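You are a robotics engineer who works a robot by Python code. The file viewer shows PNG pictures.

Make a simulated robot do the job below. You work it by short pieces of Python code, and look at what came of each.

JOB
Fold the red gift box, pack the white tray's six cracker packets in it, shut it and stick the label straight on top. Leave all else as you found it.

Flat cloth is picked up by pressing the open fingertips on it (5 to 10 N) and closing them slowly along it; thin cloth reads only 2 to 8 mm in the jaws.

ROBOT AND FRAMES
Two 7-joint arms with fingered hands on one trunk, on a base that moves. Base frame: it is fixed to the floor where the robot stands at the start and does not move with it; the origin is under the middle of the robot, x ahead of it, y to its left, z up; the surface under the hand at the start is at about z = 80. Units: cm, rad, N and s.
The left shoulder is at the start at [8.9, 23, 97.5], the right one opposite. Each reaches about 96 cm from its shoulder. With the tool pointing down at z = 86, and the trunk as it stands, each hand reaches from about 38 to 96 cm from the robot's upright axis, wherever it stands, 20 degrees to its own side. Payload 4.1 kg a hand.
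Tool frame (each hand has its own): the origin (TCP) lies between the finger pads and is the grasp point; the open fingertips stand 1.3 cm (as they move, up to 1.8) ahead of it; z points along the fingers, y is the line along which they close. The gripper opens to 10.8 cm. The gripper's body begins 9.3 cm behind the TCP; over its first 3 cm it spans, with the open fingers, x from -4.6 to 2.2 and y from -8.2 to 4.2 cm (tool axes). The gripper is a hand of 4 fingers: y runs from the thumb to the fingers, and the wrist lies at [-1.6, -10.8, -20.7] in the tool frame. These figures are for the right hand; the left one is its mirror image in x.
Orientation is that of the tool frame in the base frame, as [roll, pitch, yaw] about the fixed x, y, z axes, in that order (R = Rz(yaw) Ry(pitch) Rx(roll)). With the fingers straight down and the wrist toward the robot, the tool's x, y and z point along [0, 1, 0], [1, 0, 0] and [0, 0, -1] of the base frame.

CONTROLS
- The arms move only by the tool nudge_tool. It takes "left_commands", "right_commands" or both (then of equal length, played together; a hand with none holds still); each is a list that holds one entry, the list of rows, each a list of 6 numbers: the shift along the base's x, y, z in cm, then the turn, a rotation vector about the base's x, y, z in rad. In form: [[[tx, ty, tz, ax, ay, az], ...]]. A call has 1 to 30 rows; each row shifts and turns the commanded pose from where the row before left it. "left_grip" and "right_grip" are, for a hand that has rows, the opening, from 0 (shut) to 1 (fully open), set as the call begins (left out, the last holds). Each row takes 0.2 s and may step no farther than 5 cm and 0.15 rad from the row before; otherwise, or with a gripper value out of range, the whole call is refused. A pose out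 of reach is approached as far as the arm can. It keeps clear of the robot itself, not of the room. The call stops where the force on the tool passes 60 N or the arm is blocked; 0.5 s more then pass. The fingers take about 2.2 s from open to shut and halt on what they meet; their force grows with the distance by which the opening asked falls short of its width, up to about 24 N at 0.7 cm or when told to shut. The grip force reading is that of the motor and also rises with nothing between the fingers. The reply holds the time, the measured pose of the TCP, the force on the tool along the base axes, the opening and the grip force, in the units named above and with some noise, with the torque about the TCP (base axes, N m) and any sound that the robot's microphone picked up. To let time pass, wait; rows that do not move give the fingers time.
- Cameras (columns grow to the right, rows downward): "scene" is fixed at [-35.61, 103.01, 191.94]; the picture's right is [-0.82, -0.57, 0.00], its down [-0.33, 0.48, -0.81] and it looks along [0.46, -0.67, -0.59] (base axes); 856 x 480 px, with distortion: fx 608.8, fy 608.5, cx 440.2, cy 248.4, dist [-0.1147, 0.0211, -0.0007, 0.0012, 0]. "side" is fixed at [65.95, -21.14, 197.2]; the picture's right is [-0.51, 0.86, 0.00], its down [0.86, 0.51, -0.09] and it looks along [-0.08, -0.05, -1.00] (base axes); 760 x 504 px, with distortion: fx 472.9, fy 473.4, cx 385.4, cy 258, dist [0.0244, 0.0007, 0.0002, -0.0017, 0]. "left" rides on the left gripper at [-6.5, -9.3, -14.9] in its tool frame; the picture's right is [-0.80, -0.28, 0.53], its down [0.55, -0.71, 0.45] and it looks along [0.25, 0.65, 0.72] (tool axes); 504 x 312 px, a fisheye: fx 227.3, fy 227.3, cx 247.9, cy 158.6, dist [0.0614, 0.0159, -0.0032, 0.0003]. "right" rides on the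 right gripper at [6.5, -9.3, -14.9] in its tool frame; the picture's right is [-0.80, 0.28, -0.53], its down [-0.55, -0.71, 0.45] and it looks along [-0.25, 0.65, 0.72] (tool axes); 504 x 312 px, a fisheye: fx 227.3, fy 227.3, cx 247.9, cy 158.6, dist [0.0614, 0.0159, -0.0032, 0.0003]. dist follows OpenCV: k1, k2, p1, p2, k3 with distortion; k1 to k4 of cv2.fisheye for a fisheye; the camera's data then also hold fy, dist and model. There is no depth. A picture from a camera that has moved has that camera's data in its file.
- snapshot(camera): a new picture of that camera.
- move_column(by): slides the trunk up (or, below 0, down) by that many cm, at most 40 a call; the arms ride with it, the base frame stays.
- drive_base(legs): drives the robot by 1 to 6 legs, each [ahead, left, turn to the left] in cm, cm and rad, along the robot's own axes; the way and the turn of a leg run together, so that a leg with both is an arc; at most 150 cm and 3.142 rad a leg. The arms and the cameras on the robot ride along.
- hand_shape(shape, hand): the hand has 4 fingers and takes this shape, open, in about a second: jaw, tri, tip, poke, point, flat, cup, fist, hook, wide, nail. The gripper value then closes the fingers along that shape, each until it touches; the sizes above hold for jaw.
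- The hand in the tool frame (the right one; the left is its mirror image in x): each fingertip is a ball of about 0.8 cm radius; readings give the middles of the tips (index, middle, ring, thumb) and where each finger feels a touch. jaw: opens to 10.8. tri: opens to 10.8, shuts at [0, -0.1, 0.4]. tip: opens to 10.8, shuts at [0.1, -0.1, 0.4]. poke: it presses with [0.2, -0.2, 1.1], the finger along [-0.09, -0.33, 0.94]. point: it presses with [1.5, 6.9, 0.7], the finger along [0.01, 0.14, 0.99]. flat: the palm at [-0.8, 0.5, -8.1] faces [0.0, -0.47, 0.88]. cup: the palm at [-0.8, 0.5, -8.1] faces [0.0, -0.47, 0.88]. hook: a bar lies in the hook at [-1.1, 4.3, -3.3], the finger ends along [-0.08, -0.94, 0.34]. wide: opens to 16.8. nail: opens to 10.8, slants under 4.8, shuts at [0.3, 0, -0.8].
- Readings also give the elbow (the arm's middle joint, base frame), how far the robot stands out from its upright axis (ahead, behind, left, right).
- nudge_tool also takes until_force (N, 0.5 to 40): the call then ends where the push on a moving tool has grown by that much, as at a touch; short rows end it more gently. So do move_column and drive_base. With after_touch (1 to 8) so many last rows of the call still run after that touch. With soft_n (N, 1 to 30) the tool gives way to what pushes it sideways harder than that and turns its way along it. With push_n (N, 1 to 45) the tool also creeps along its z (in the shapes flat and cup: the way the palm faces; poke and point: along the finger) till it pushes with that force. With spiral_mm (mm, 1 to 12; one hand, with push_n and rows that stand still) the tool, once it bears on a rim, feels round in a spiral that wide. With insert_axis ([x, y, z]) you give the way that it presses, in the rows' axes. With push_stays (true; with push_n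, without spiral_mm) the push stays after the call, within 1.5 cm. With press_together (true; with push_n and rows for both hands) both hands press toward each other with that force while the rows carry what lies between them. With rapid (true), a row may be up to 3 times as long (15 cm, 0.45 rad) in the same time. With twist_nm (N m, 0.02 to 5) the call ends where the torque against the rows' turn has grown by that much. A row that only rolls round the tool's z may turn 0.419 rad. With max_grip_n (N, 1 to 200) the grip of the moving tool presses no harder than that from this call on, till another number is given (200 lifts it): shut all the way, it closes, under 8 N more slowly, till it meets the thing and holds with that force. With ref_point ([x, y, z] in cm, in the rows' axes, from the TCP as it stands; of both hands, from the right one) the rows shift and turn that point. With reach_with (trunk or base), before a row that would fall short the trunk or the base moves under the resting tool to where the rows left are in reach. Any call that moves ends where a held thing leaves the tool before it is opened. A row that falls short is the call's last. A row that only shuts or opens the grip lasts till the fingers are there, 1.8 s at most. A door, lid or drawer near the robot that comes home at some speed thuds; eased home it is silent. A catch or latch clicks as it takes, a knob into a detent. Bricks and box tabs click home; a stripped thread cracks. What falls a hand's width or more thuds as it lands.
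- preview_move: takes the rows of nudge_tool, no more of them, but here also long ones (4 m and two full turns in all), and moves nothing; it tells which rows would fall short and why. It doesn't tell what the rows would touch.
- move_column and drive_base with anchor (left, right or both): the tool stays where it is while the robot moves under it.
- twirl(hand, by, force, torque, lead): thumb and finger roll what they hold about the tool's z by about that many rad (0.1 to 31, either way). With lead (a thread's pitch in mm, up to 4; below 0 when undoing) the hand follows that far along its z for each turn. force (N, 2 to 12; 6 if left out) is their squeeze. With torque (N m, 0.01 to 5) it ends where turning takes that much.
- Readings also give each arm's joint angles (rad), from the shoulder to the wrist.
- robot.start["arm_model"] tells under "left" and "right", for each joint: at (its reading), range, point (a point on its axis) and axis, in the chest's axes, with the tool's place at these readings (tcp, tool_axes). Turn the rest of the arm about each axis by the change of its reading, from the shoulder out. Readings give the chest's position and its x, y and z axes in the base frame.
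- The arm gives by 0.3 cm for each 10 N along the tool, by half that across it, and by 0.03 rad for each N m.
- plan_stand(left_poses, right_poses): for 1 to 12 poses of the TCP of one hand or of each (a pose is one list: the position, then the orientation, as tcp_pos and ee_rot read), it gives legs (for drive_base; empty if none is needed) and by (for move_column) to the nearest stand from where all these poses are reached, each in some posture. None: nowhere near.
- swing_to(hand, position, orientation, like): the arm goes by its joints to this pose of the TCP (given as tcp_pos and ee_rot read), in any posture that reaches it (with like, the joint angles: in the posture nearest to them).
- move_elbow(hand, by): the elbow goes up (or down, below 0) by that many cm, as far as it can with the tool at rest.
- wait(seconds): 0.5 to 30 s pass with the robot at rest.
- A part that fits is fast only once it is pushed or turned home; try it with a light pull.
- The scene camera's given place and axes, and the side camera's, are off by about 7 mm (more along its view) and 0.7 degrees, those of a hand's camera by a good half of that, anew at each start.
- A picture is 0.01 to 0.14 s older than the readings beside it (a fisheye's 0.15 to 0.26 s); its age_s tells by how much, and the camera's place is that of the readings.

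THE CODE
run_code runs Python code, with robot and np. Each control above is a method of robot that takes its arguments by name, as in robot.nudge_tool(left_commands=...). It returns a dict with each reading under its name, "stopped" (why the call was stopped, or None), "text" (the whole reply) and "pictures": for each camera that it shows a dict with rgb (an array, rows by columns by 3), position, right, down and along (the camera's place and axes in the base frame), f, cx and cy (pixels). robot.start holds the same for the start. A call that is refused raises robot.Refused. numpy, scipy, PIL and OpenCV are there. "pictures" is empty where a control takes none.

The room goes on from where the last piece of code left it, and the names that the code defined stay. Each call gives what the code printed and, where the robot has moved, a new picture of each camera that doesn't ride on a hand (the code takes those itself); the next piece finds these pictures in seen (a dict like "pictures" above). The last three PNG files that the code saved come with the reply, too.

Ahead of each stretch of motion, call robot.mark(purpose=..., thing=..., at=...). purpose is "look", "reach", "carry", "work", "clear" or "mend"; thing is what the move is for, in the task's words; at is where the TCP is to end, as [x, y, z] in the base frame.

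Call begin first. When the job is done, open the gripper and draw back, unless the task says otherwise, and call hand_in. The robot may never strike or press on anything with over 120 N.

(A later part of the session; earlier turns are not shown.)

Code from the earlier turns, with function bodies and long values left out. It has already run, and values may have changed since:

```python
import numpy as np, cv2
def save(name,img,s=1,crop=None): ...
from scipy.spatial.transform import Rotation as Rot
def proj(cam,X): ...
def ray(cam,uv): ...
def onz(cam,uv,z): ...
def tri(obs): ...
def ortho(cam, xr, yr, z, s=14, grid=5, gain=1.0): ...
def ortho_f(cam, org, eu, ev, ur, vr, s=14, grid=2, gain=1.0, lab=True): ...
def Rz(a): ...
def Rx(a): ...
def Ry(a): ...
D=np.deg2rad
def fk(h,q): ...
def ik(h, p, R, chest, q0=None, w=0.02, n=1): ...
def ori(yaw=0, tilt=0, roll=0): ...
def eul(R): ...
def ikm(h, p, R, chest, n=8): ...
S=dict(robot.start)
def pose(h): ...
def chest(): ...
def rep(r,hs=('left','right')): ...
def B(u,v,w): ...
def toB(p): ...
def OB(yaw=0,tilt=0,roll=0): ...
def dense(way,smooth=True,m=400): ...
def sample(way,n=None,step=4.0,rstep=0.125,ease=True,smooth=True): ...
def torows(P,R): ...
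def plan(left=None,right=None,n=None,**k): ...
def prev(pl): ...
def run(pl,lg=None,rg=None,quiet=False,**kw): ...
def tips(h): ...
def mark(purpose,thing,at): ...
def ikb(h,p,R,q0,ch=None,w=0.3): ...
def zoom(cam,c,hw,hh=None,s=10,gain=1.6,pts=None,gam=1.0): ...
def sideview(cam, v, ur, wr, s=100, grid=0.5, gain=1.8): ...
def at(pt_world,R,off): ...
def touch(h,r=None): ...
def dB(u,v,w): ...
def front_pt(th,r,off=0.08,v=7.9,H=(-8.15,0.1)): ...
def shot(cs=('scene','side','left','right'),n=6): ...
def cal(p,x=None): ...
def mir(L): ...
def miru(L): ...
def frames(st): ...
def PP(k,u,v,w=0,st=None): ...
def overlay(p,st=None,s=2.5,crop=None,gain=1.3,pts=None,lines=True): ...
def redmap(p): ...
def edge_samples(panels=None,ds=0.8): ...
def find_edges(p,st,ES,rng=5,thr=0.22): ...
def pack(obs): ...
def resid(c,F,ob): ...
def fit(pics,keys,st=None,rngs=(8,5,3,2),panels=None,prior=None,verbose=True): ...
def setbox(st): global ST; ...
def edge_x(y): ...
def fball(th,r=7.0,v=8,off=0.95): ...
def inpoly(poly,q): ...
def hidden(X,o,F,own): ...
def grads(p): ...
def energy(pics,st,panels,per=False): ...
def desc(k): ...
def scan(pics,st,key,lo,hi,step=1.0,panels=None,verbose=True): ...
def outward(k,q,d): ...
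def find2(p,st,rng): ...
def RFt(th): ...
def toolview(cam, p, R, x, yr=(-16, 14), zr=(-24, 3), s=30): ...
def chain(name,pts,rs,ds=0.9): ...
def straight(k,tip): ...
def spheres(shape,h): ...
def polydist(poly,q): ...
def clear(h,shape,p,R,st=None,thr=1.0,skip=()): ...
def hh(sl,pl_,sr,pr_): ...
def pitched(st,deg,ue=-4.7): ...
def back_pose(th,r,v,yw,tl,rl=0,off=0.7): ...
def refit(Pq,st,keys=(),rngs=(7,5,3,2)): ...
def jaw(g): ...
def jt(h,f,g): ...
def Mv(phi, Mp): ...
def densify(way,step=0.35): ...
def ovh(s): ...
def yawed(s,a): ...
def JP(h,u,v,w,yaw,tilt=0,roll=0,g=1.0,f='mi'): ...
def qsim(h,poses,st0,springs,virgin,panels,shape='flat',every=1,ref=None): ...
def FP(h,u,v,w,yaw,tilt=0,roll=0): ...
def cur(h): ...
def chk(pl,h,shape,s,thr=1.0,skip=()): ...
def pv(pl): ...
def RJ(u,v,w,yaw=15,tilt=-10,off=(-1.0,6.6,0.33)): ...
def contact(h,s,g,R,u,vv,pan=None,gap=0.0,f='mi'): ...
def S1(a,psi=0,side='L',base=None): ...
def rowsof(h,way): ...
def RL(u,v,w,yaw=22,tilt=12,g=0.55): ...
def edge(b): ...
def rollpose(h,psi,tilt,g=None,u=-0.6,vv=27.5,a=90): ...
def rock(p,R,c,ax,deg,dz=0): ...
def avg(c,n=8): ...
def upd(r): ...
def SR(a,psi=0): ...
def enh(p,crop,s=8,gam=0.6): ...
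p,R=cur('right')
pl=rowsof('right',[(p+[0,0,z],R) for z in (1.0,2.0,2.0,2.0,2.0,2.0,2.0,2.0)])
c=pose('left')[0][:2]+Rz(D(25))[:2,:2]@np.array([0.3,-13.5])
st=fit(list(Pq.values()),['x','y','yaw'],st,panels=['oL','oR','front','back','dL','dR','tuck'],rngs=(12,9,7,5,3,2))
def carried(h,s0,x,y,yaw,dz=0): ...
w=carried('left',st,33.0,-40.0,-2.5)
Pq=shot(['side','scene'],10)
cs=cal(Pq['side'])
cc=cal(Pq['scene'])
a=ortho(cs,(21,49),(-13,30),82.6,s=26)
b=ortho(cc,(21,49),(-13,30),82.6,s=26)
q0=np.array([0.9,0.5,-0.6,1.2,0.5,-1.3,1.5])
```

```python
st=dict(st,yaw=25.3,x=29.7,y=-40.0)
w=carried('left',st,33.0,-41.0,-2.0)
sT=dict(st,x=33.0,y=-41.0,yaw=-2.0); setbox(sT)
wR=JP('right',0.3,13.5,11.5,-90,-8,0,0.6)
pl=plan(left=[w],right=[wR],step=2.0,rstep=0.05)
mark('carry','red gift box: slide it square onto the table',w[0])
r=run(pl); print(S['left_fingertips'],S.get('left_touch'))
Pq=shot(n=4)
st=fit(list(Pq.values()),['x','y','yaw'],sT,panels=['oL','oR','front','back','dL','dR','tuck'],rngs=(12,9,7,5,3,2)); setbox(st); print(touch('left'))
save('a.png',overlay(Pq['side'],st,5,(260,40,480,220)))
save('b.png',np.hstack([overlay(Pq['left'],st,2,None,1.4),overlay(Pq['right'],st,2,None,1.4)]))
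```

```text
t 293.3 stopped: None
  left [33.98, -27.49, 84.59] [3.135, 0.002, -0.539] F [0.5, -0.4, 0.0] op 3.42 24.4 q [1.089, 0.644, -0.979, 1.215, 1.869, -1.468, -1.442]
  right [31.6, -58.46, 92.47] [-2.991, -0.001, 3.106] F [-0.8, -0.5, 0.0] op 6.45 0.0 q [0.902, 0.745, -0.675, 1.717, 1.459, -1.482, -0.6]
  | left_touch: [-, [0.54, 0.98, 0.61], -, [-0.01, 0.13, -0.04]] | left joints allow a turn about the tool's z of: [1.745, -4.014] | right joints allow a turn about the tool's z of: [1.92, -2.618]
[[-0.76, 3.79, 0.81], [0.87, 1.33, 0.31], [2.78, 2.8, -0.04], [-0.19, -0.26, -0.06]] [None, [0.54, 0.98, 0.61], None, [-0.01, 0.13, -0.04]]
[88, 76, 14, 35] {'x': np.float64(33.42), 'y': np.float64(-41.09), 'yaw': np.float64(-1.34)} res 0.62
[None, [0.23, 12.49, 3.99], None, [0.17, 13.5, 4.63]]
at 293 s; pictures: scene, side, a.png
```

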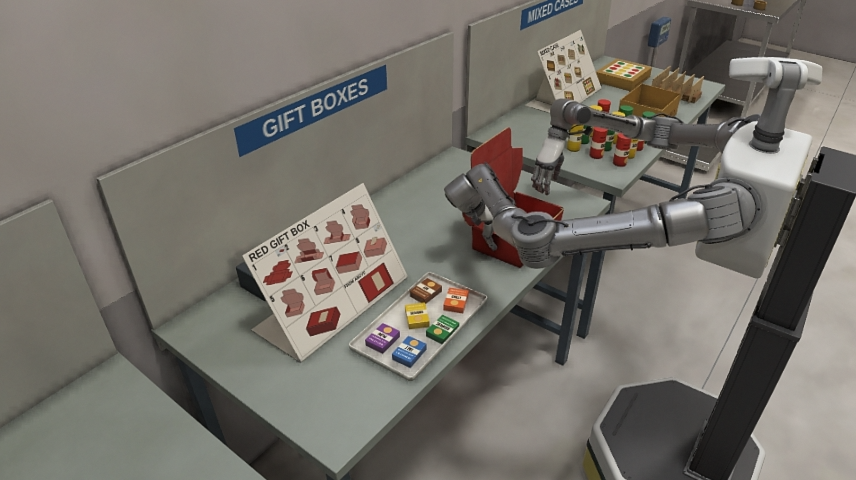

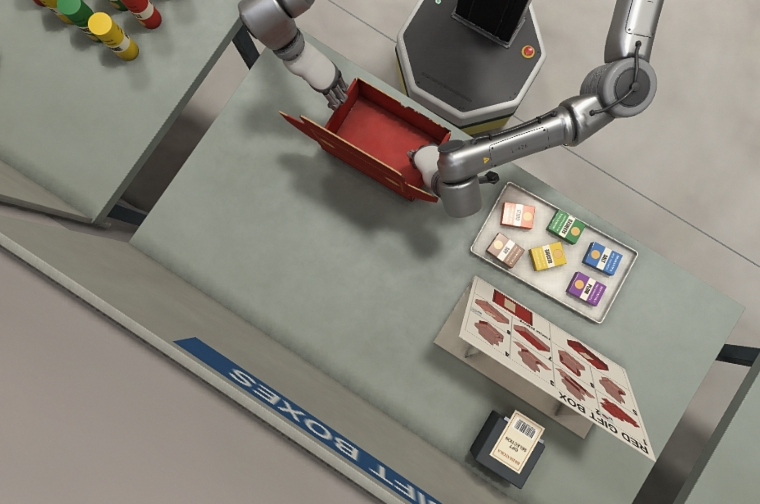

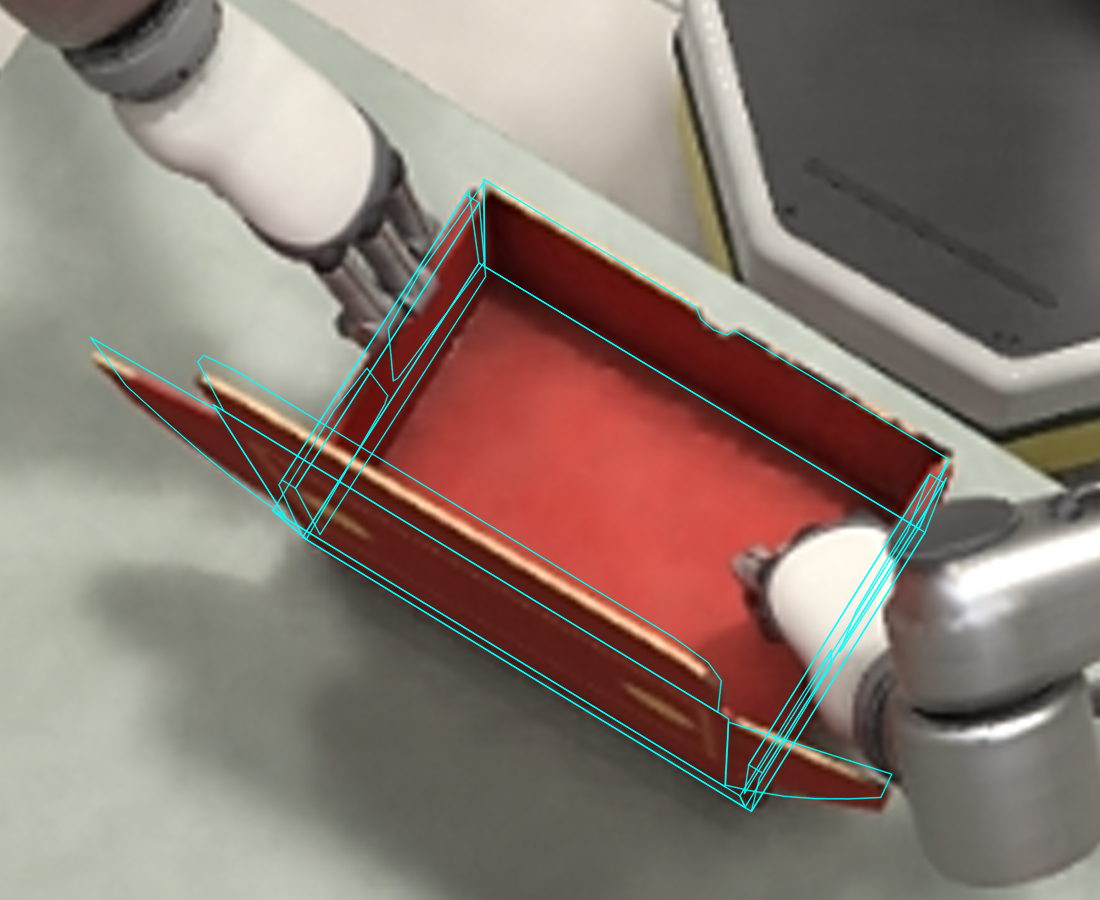

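View /workdir/runs/start0/b.png

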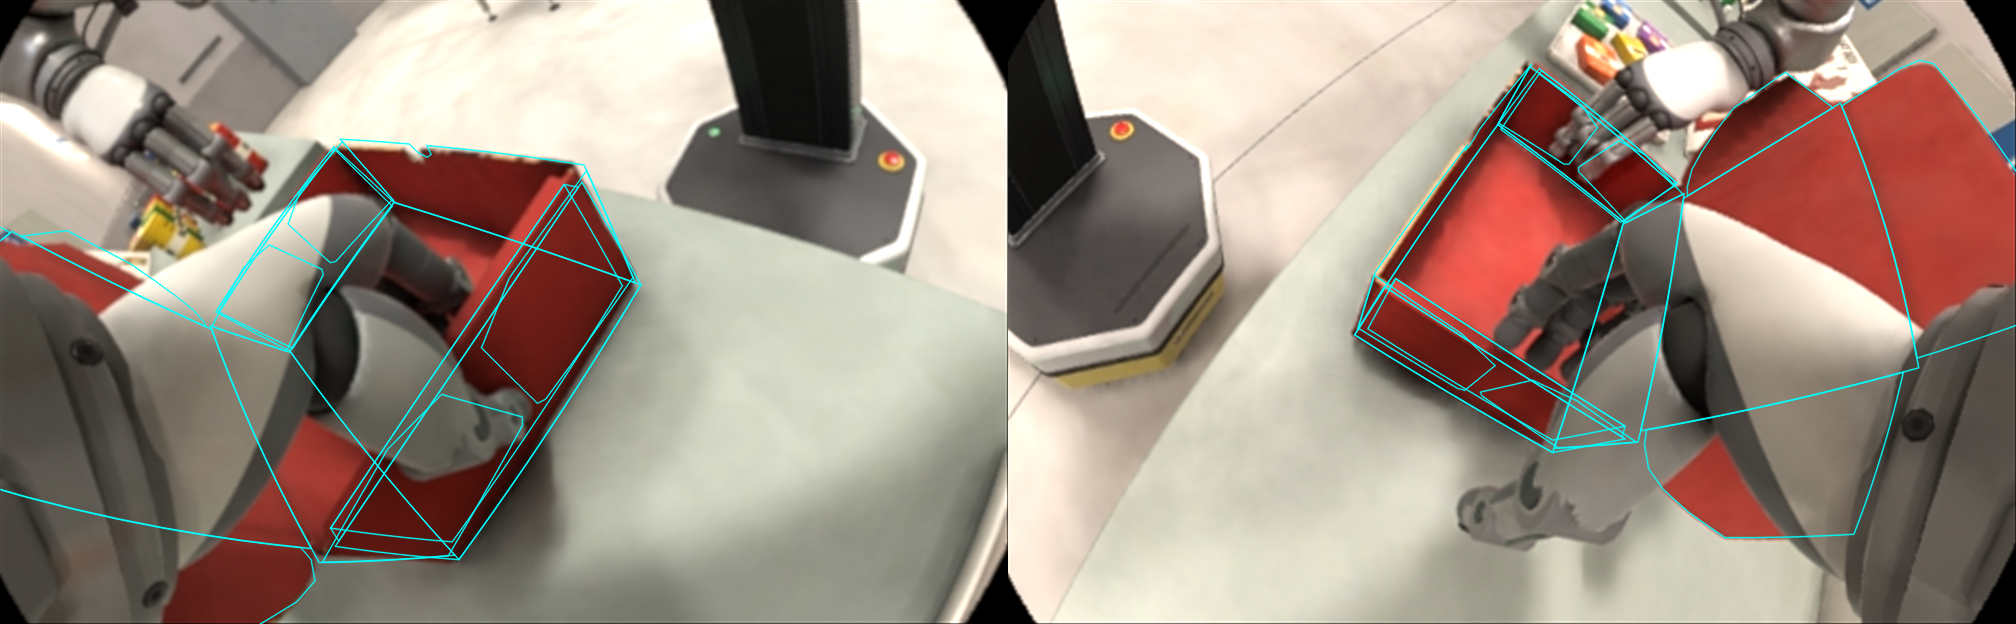

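```python
way=[JP('right',0.4,12.5,10.3,-90,-8,0,0.6)]+[JP('right',0.4,12.3,w,-90,-8,0,0.6) for w in (9.4,8.9,8.55,8.25,8.0,8.0)]
mark('work','red gift box: press the right tabs down into their slots',way[-1][0])
r=run(rowsof('right',way)); print(toB(tips('right')[1]).round(2),touch('right'),S['left_ft_force'],touch('left'))
```

```text
t 295.2 stopped: None
  right [32.22, -57.24, 89.73] [-3.01, 0.005, 3.122] F [-1.3, 0.5, 15.7] op 6.4 0.1 q [0.887, 0.7, -0.698, 1.656, 1.431, -1.44, -0.656]
  | left_touch: [-, [0.63, 1.03, 0.53], -, [0.13, 0.13, 0.19]] | right_touch: [[0.93, 3.84, 1.11], [-1.21, 3.63, 1.15], -, -] | right joints allow a turn about the tool's z of: [2.094, -2.618]
[  0.11 -12.47   8.93] [[-1.75, -12.51, 8.12], [0.39, -12.72, 8.12], None, None] [1.0, -0.8, -0.7] [None, [0.18, 12.32, 4.22], None, [0.19, 13.35, 4.55]]
at 295 s; pictures: scene, side
```

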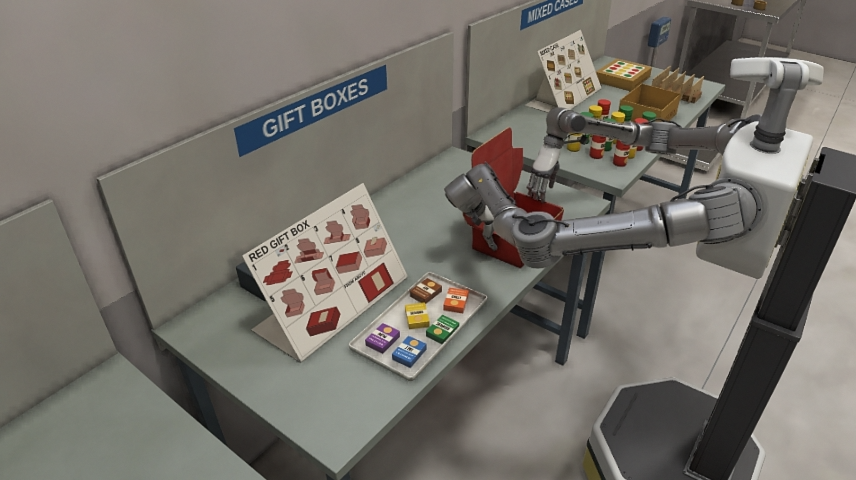

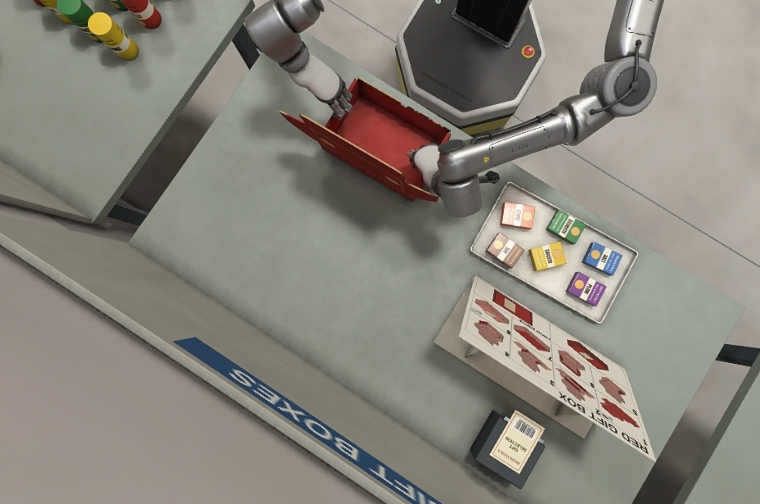

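```python
rP=(B(-4.0,-13.05,2.0),OB(90,0,0))
def LI(u,v,w,yaw=-75,tilt=22): return at(B(u,v,w),OB(yaw,tilt,0),jt('left','ix',1.0))
lT=LI(4.4,-12.55,8.9)
print(hh(jaw(1),lT,jaw(0.1),rP),hh(jaw(1),lT,jaw(0.6),rP),clear('left',jaw(1),*lT,st,1.5),'|',clear('right',jaw(0.6),*rP,st,1.5))
p,R=cur('left')
wayL=[(p+[-0.6,0,4.5],R),(B(-1.5,10.0,13.5),OB(-100,5,0)),LI(2.5,-4.5,15.0,-80,16),LI(4.4,-11.8,11.5),LI(4.4,-12.55,9.7)]
pl=plan(left=wayL,step=3.8); chk(pl,'left',jaw(1),st,1.0)
print([hh(jaw(1),(pl['left'][0][i],pl['left'][1][i].as_matrix()),jaw(0.1),rP)[2] for i in range(len(pl['left'][0]))])
pm,Rm=pose('right')
wayR=[(pm+[0,0,0.9],Rm),(B(-2.5,-13.6,9.5),OB(90,-3,0)),(B(-4.0,-13.05,6.0),OB(90,0,0)),rP]
plR=plan(right=wayR,step=2.5); chk(plR,'right',jaw(0.6),st,0.8); pv(pl); pv(plR)
```

```text
('ix1', 'palmT', 2.5) ('ix1', 'palmT', 2.5) ixT-eBR -0.0, ixT-sR 0.1, ixT-iR 0.1, miT-sR 0.2, miT-iR 0.2, ixT-oR 0.3, miT-eBR 0.4, miT-oR 0.7, riT-sR 0.8, riT-iR 0.8, riT-lid 0.9, riT-dR 1.0, riT-eBR 1.2, riT-back 1.3, riT-oR 1.4 | ixT-floor 0.6, miT-floor 0.6, ixT-table 0.8, miT-table 0.8, thT-table 0.9, riT-floor 1.0, riT-table 1.2
  0 wrist1-dL -1.3
  1 wrist1-dL -0.8
  2 wrist0-dL 0.9
  12 riT-lid 1.0
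  13 ixT-eBR 0.7, ixT-sR 0.9, ixT-iR 0.9, riT-lid 0.9, miT-sR 0.9, miT-iR 0.9
[14.5, 14.5, 14.5, 14.2, 13.4, 12.4, 11.1, 9.3, 7.3, 5.7, 4.0, 3.1, 2.9, 2.7]
  0 ixT-sR -0.7, miT-sR -0.7, ixT-iR -0.7, miT-iR -0.7, riT-sR -0.4, riT-iR -0.4, ixT-oR 0.1, miT-oR 0.1, riT-eBR 0.1, riT-oR 0.2, ixT-eFR 0.3, miT-eBR 0.4
  1 ixT-sR -0.1, miT-sR -0.1, ixT-iR -0.1, miT-iR -0.1, riT-sR 0.3, riT-iR 0.3, ixT-oR 0.4, miT-oR 0.4, riT-oR 0.7, riT-eBR 0.7
  8 ixT-floor 0.6, miT-floor 0.6
13 rows: every row is in reach
left fingertips at the last pose, as now bent (base frame): [[37.0, -51.8, 88.5], [38.1, -49.1, 88.0], [40.3, -49.8, 88.8], [36.7, -47.7, 87.7]]
8 rows: every row is in reach
right fingertips at the last pose, as now bent (base frame): [[28.2, -50.0, 81.7], [30.1, -50.2, 81.8], [31.9, -50.0, 82.1], [29.3, -58.1, 81.8]]
at 295 s; pictures: scene, side
```

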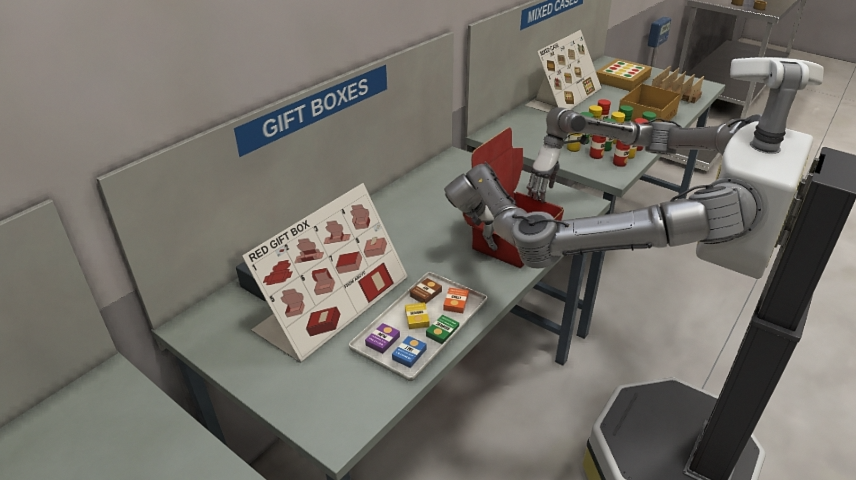

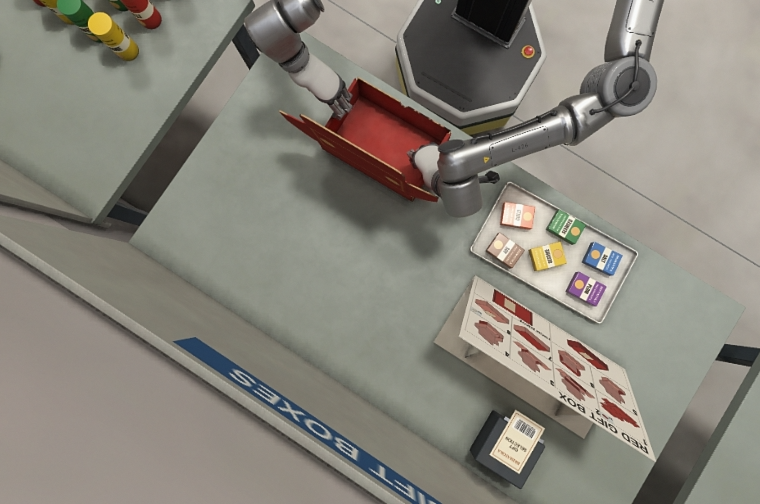

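```python
mark('reach','red gift box: top of the right wall',wayL[-1][0])
p,R=cur('left')
r=run(rowsof('left',[(p,R),(p,R),(p+[-0.3,0,0.5],R),(p+[-0.8,0,2.5],R),(p+[-1.2,-0.3,5.0],R)]),lg=1.0,quiet=True); print(r['stopped'],r.get('heard'))
pl=plan(left=wayL[1:-1],right=wayR,step=3.2)
print([hh(jaw(1),(pl['left'][0][i],pl['left'][1][i].as_matrix()),jaw(0.6),(pl['right'][0][i],pl['right'][1][i].as_matrix()))[2] for i in range(len(pl['left'][0]))])
r=run(pl,quiet=True); print(r['stopped'],r.get('heard'),touch('right'),touch('left'))
mark('work','red gift box: press the right inner wall out against the ears',rP[0])
r=run(rowsof('right',[cur('right')]*14),rg=0.0); print(touch('right'),S['right_fingertips'])
```

```text
None None
[15.1, 14.9, 14.2, 12.1, 9.9, 7.8, 6.0, 4.7, 3.5, 2.9, 3.0, 3.0]
None None None None
t 307.2 stopped: None
  right [29.07, -54.06, 82.03] [-3.135, -0.002, 3.123] F [-0.3, -0.3, 0.0] op 0.57 24.1 q [0.724, 0.651, -0.709, 1.689, 1.384, -1.286, -0.716]
  | left_mean force: [0.1, -0.06, 0.03] | right_mean force: [-0.11, 0.07, 0.03] | right_touch: [[0.94, 0.25, 0.48], [-1.01, 0.3, 0.18], [-2.71, 0.31, 0.09], [0.08, -0.59, 0.29]] | right joints allow a turn about the tool's z of: [2.793, -1.222]
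[[-4.98, -12.82, 1.55], [-3.03, -12.76, 1.85], [-1.33, -12.74, 1.93], [-4.12, -13.66, 1.74]] [[0.88, 0.81, 0.5], [-0.97, 0.85, 0.27], [-2.72, 0.79, 0.05], [0.14, -1.1, 0.42]]
at 307 s; pictures: scene, side
```

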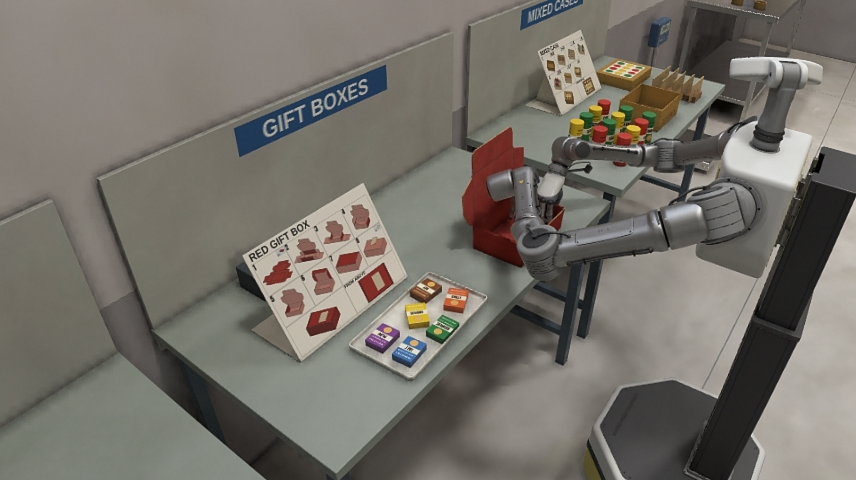

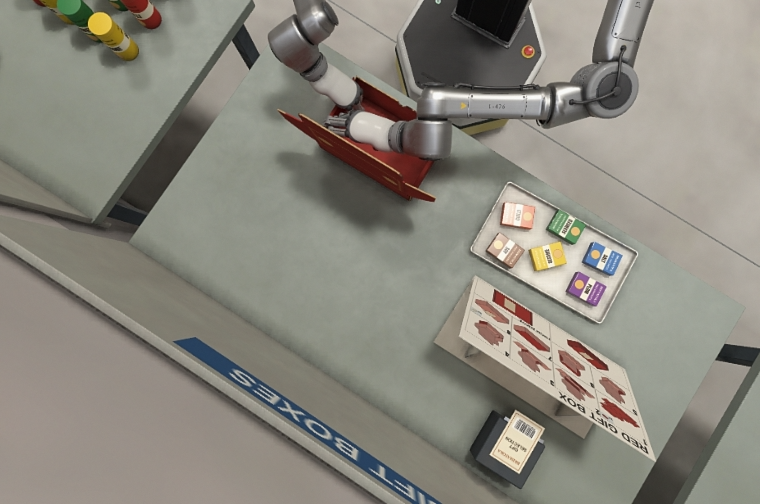

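```python
way=[LI(4.4,-12.9,w) for w in (10.4,9.5,8.9,8.5,8.1,7.9,7.9)]
mark('work','red gift box: press the right tabs down into their slots',way[-1][0])
r=run(rowsof('left',way)); print(touch('left'),touch('right'))
if 'heard' not in r:
    r=run(rowsof('right',[cur('right')]*7),rg=0.0,max_grip_n=4); print(touch('left'),touch('right'),S['left_ft_force'])
Pq=shot(['left','right'],8)
save('a.png',enh(Pq['left'],(150,40,400,300),4))
```

```text
t 309.1 stopped: None
  left [37.0, -48.32, 86.45] [2.736, -0.006, 0.237] F [-2.2, 2.4, 7.8] op 10.49 0.0 q [0.963, 0.513, -0.981, 1.456, 1.567, -0.648, -0.588]
  | left_touch: [[-1.04, 6.5, 0.84], [0.78, 6.94, 1.09], -, -] | right_touch: [[1.47, 0.16, 0.46], [-0.99, 0.08, 0.12], [-2.63, 0.12, 0.0], [0.0, -0.79, 0.33]] | left joints allow a turn about the tool's z of: [1.222, -2.618]
[[4.36, -13.5, 8.24], [6.25, -13.52, 8.19], None, None] [[-5.52, -12.99, 1.6], [-3.06, -13.08, 1.94], [-1.42, -13.05, 2.06], [-4.06, -13.95, 1.74]]
t 311.8 stopped: None
  right [29.04, -54.1, 81.99] [-3.135, -0.005, 3.118] F [-1.6, 0.4, -0.2] op 0.91 3.4 q [0.728, 0.648, -0.709, 1.681, 1.382, -1.285, -0.714]
  | left_mean force: [-2.48, 0.36, 11.6] | left_touch: [[-0.94, 6.02, 1.06], [1.08, 6.53, 1.31], -, -] | right_mean force: [0.52, 0.02, 0.0] | right_touch: [[0.88, 0.15, 0.51], -, [-2.7, 0.17, 0.02], [0.0, -0.81, 0.38]] | right joints allow a turn about the tool's z of: [2.793, -1.92]
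[[4.2, -13.27, 8.25], [6.29, -13.3, 8.24], None, None] [[-4.95, -12.96, 1.48], None, [-1.37, -12.94, 1.96], [-4.07, -13.92, 1.62]] [-2.0, -1.8, 12.1]
at 312 s; pictures: scene, side, a.png
```

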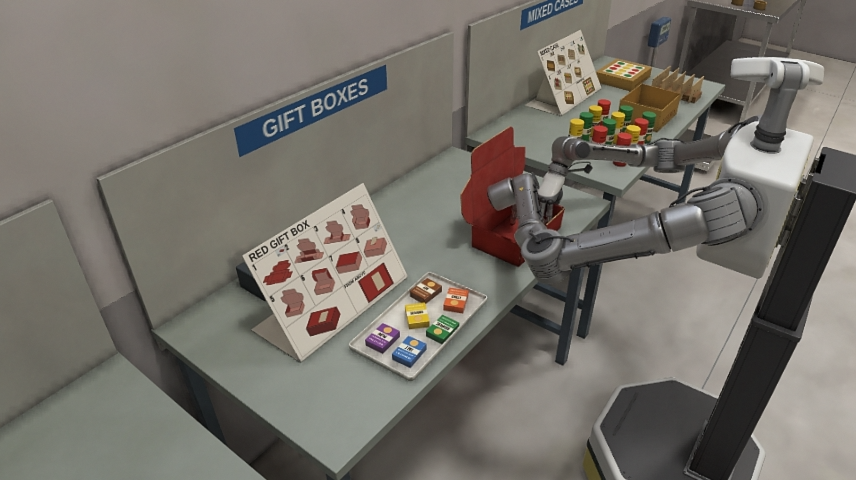

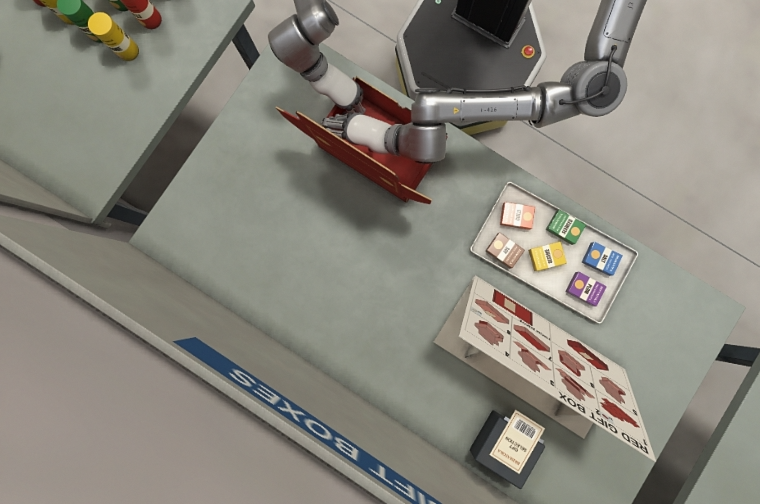

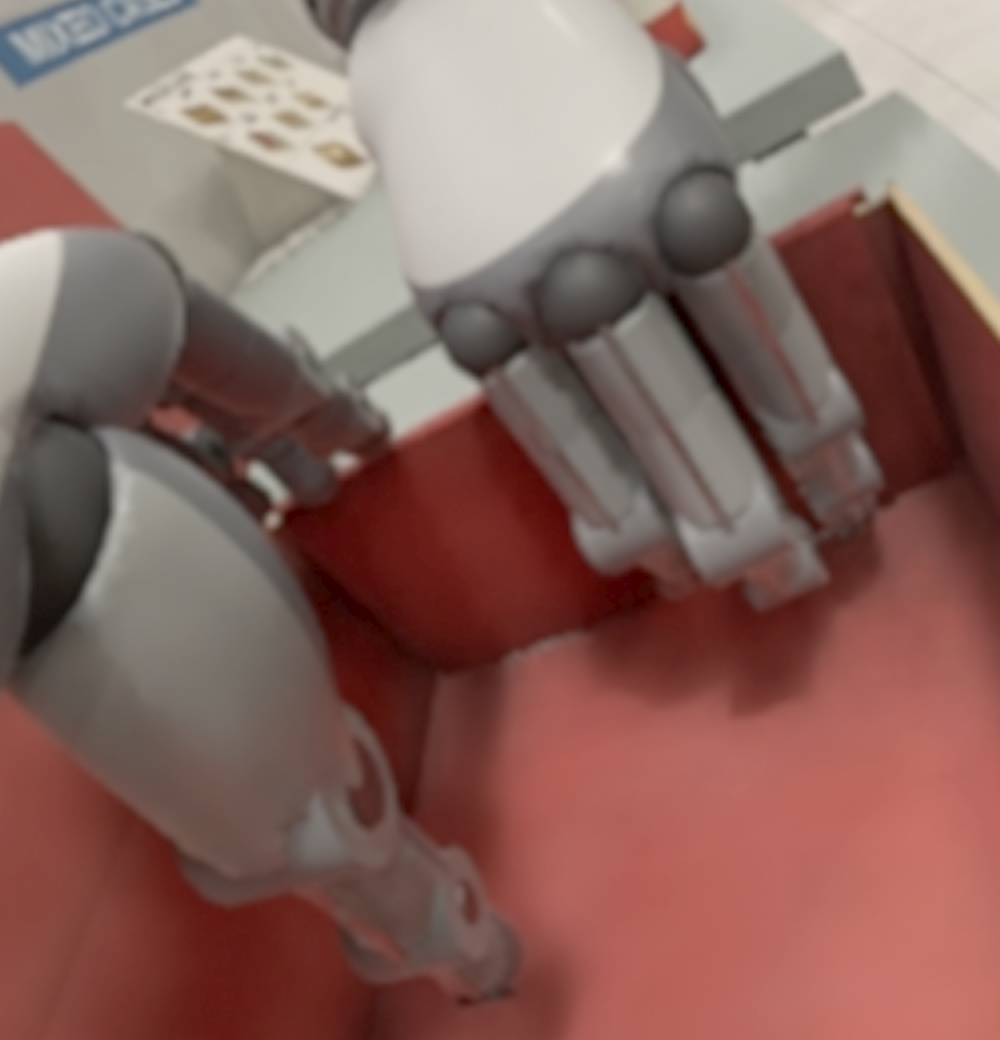

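```python
Pq=shot(n=4)
st=fit(list(Pq.values()),['x','y','yaw'],st,panels=['oL','oR','front','back','dL','dR','tuck'],rngs=(7,5,3,2)); setbox(st); print(touch('right'),touch('left'))
def RI(u,v,w,yaw=75,tilt=22): return at(B(u,v,w),OB(yaw,tilt,0),jt('right','ix',1.0))
lP=(B(-4.0,13.0,2.0),OB(-90,0,0))
pm,Rm=pose('left')
wayL=[(pm+[0,0,3.0],Rm),(B(-1,6,14.0),OB(-84,10,0)),(B(-3.7,13.0,10.5),OB(-90,0,0)),lP]
p,R=cur('right')
wayR=[(p+[0,0,3],R),(B(-3,-12.5,10.5),OB(88,2,0)),(B(-1.0,-7,14.0),OB(82,12,0)),RI(3.5,7,13.5,78,20),RI(4.4,11.6,11.3)]
plL=plan(left=wayL,n=13); plR=plan(right=wayR,n=13)
def ext(pl,h,a,b):
    P,R=pl[h]; M=R.as_matrix(); return {h:(np.vstack([P[:1]]*a+[P]+[P[-1:]]*b),Rot.from_matrix(np.concatenate([M[:1]]*a+[M]+[M[-1:]]*b)))}
pl={**ext(plL,'left',0,4),**ext(plR,'right',4,0)}
chk(pl,'left',jaw(1),st,0.8); print('R'); chk(pl,'right',jaw(1),st,0.8)
def hhs(pl,sl,sr): return [hh(sl,(pl['left'][0][i],pl['left'][1][i].as_matrix()),sr,(pl['right'][0][i],pl['right'][1][i].as_matrix()))[2] for i in range(len(pl['left'][0]))]
print(hhs(pl,jaw(1),jaw(1))); print(hh(jaw(0.1),lP,jaw(1),RI(4.4,12.7,8.9))); pv(pl)
```

```text
[106, 67, 3, 31] {'x': np.float64(33.6), 'y': np.float64(-41.47), 'yaw': np.float64(-3.1)} res 0.65
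[[-4.76, -12.74, 1.48], None, [-1.18, -12.6, 1.96], [-3.85, -13.67, 1.62]] [[4.39, -12.76, 8.25], [6.49, -12.73, 8.24], None, None]
  0 ixT-iR -0.8, ixT-sR -0.8, ixT-eBR -0.4, miT-sR -0.2, miT-iR -0.2, ixT-oR -0.0, miT-eBR 0.2, riT-sR 0.5, riT-iR 0.5, miT-oR 0.5, riT-lid 0.7, riT-back 0.7
  1 ixT-eBR 0.1, ixT-sR 0.2, ixT-iR 0.2, miT-sR 0.4, miT-iR 0.4, ixT-oR 0.5, miT-eBR 0.6, riT-lid 0.7
  13 ixT-floor 0.6, miT-floor 0.6
  14 ixT-floor 0.6, miT-floor 0.6
  15 ixT-floor 0.6, miT-floor 0.6
  16 ixT-floor 0.6, miT-floor 0.6
  17 ixT-floor 0.6, miT-floor 0.6
R
  0 ixT-floor 0.6, miT-floor 0.6
  1 ixT-floor 0.6, miT-floor 0.6
  2 ixT-floor 0.6, miT-floor 0.6
  3 ixT-floor 0.6, miT-floor 0.6
  4 ixT-floor 0.6, miT-floor 0.6
[2.3, 2.5, 2.7, 2.3, 2.6, 3.6, 5.3, 5.9, 8.1, 9.3, 7.7, 7.3, 6.7, 5.5, 4.2, 3.3, 3.1, 3.0]
('palmT', 'ix1', 2.5)
17 rows: every row is in reach
left fingertips at the last pose, as now bent (base frame): [[29.1, -34.4, 81.6], [30.9, -34.6, 81.6], [32.7, -34.7, 82.0], [31.3, -22.3, 81.8]]
right fingertips at the last pose, as now bent (base frame): [[37.1, -34.8, 89.3], [39.0, -34.8, 89.6], [40.3, -36.1, 89.7], [37.2, -37.1, 88.7]]
at 312 s; pictures: scene, side
```

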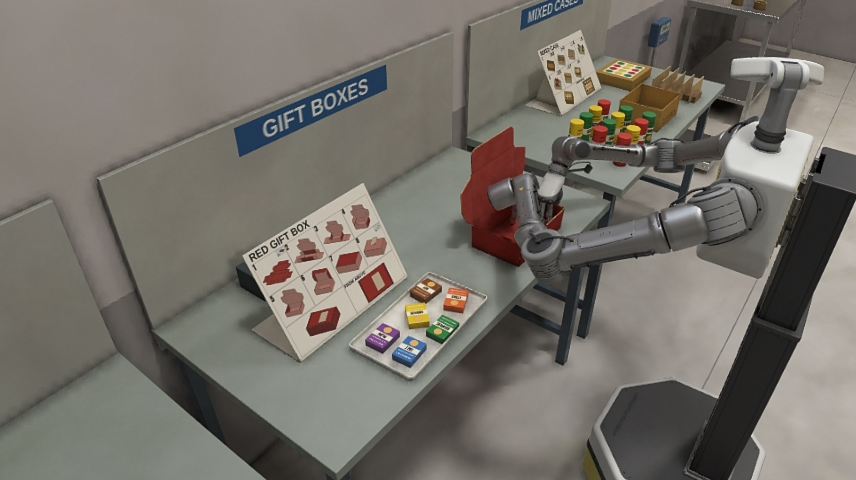

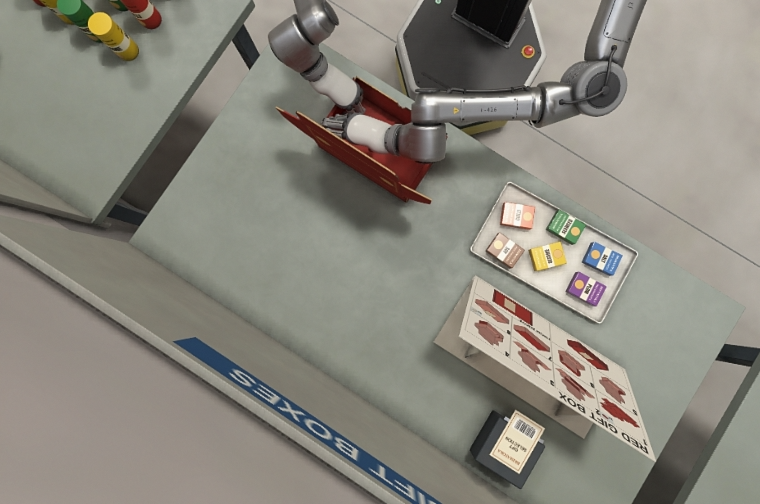

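```python
import inspect
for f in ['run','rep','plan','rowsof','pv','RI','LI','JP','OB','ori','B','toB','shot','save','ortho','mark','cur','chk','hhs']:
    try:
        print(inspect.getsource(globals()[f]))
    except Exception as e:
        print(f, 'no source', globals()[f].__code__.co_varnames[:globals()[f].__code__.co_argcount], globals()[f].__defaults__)
print(st)
print(pl.keys())
P=shot(['scene','side','left','right'],1) if True else None
print(type(P))
```

```text
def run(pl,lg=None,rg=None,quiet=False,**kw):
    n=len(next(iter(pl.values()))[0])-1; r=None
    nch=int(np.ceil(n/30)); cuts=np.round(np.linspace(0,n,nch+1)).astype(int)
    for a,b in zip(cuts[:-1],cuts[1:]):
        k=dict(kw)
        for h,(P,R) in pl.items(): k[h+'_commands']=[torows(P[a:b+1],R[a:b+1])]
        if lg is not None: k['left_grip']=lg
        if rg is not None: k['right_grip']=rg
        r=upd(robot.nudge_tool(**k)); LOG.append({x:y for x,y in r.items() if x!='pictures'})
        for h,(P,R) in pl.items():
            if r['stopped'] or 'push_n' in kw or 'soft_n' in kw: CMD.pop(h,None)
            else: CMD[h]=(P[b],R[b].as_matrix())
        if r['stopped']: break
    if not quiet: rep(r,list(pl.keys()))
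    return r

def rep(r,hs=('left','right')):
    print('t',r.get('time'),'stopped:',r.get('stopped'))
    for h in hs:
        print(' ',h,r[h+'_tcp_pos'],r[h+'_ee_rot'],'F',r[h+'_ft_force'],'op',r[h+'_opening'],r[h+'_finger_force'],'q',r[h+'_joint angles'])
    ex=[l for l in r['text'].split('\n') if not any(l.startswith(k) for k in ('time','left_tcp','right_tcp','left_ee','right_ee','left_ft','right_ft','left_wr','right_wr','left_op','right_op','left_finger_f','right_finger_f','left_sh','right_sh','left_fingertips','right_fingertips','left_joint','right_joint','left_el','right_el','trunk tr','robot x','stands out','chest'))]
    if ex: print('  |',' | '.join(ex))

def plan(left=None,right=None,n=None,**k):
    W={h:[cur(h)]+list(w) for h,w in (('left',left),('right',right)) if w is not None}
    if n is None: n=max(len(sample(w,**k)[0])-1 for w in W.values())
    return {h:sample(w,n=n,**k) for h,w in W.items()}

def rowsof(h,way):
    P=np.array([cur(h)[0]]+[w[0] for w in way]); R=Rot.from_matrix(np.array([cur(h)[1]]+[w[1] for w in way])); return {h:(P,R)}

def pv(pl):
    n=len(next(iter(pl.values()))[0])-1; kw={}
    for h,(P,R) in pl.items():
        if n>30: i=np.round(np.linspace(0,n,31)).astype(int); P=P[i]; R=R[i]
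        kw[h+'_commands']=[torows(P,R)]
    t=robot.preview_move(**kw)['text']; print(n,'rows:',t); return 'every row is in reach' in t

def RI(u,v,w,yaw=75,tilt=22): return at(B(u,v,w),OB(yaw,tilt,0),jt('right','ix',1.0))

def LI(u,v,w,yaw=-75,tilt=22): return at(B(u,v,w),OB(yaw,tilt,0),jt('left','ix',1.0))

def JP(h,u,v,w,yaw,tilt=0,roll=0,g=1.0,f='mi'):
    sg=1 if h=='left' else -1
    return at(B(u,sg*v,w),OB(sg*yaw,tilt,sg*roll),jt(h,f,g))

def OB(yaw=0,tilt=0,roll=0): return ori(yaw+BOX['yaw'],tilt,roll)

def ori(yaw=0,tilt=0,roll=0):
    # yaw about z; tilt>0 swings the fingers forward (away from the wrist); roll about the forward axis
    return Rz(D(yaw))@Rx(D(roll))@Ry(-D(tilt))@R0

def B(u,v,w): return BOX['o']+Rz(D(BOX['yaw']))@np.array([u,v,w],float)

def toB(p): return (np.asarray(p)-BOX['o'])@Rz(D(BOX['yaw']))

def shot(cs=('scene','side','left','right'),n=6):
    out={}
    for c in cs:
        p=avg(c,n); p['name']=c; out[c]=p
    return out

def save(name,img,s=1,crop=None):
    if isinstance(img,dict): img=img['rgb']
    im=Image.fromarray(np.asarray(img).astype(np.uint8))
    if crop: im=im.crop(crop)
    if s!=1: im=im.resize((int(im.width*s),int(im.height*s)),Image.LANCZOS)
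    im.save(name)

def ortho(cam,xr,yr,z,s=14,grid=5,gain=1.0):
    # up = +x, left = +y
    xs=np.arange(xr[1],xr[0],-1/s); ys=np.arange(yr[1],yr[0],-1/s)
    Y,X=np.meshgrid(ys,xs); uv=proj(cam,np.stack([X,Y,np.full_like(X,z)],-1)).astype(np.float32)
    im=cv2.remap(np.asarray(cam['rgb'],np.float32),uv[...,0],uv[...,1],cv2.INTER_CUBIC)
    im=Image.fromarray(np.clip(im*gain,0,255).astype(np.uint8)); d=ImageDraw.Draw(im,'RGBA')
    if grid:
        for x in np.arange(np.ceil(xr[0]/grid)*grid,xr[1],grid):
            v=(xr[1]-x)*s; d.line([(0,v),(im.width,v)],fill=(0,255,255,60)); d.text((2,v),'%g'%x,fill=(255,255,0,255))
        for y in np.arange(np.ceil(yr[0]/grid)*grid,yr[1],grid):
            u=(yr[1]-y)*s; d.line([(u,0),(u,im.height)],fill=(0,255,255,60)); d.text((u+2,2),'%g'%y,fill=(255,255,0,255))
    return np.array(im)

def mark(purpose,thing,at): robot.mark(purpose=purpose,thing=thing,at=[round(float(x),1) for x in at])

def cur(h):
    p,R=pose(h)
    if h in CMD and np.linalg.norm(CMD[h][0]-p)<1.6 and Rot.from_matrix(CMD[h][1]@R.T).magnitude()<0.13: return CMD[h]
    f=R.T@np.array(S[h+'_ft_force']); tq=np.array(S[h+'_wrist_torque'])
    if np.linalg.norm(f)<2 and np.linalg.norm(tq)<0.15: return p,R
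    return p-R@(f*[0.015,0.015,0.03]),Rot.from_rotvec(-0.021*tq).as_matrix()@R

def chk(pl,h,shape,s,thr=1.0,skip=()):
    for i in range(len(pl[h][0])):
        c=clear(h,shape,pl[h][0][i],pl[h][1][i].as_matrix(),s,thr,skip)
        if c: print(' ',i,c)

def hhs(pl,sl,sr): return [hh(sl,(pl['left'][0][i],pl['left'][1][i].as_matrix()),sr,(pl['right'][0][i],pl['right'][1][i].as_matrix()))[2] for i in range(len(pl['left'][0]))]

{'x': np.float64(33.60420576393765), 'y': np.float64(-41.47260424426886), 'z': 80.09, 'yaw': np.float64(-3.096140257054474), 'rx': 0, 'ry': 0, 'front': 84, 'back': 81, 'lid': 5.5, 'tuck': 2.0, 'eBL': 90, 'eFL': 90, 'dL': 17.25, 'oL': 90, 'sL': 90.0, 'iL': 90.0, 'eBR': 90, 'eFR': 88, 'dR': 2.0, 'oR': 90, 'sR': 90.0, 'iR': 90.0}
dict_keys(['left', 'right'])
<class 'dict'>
at 312 s; pictures: none, as the robot has not moved
```

```python
P=shot(['scene','side','left','right'],6)
save('a.png',P['side'],5,(260,40,480,220))
save('b.png',P['scene'],1.5)
save('c.png',np.vstack([P['left']['rgb'],P['right']['rgb']]),2)
print(pv(pl))
chk(pl,'left','jaw',st) if False else None
for h in pl:
    print(h); 
    for i in range(0,len(pl[h][0]),2): print(i,np.round(toB(pl[h][0][i]),1),np.round(eul(pl[h][1][i].as_matrix()),2))
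```

```text
17 rows: every row is in reach
left fingertips at the last pose, as now bent (base frame): [[29.1, -34.4, 81.6], [30.9, -34.6, 81.6], [32.7, -34.7, 82.0], [31.3, -22.3, 81.8]]
right fingertips at the last pose, as now bent (base frame): [[37.1, -34.8, 89.3], [39.0, -34.8, 89.6], [40.3, -36.1, 89.7], [37.2, -37.1, 88.7]]
True
left
0 [ 3.8 -6.5  6. ] [2.76 0.   0.24]
2 [ 3.6 -6.8  9.5] [ 2.73 -0.01  0.24]
4 [ 1.9 -2.2 12.7] [ 2.84 -0.01  0.15]
6 [-0.2  3.8 13.9] [ 2.93 -0.    0.08]
8 [-2.4  9.7 13.2] [ 3.04 -0.    0.01]
10 [-3.8 13.   8.8] [ 3.14  0.   -0.05]
12 [-4.  13.   3.1] [ 3.14  0.   -0.05]
14 [-4. 13.  2.] [ 3.14  0.   -0.05]
16 [-4. 13.  2.] [ 3.14  0.   -0.05]
right
0 [ -3.8 -12.8   2. ] [3.14 0.   3.12]
2 [ -3.8 -12.8   2. ] [3.14 0.   3.12]
4 [ -3.8 -12.8   2. ] [3.14 0.   3.12]
6 [ -3.8 -12.8   5. ] [3.14 0.   3.12]
8 [ -3.  -12.5  10.4] [3.11 0.   3.05]
10 [-1.6 -8.8 13.6] [2.98 0.   2.98]
12 [ 0.7 -4.  13.5] [2.88 0.   2.92]
14 [ 3.1  0.6 11.9] [2.8  0.   2.88]
16 [3.7 4.9 9.9] [2.76 0.   2.83]
at 312 s; pictures: scene, side, a.png, b.png, c.png
```

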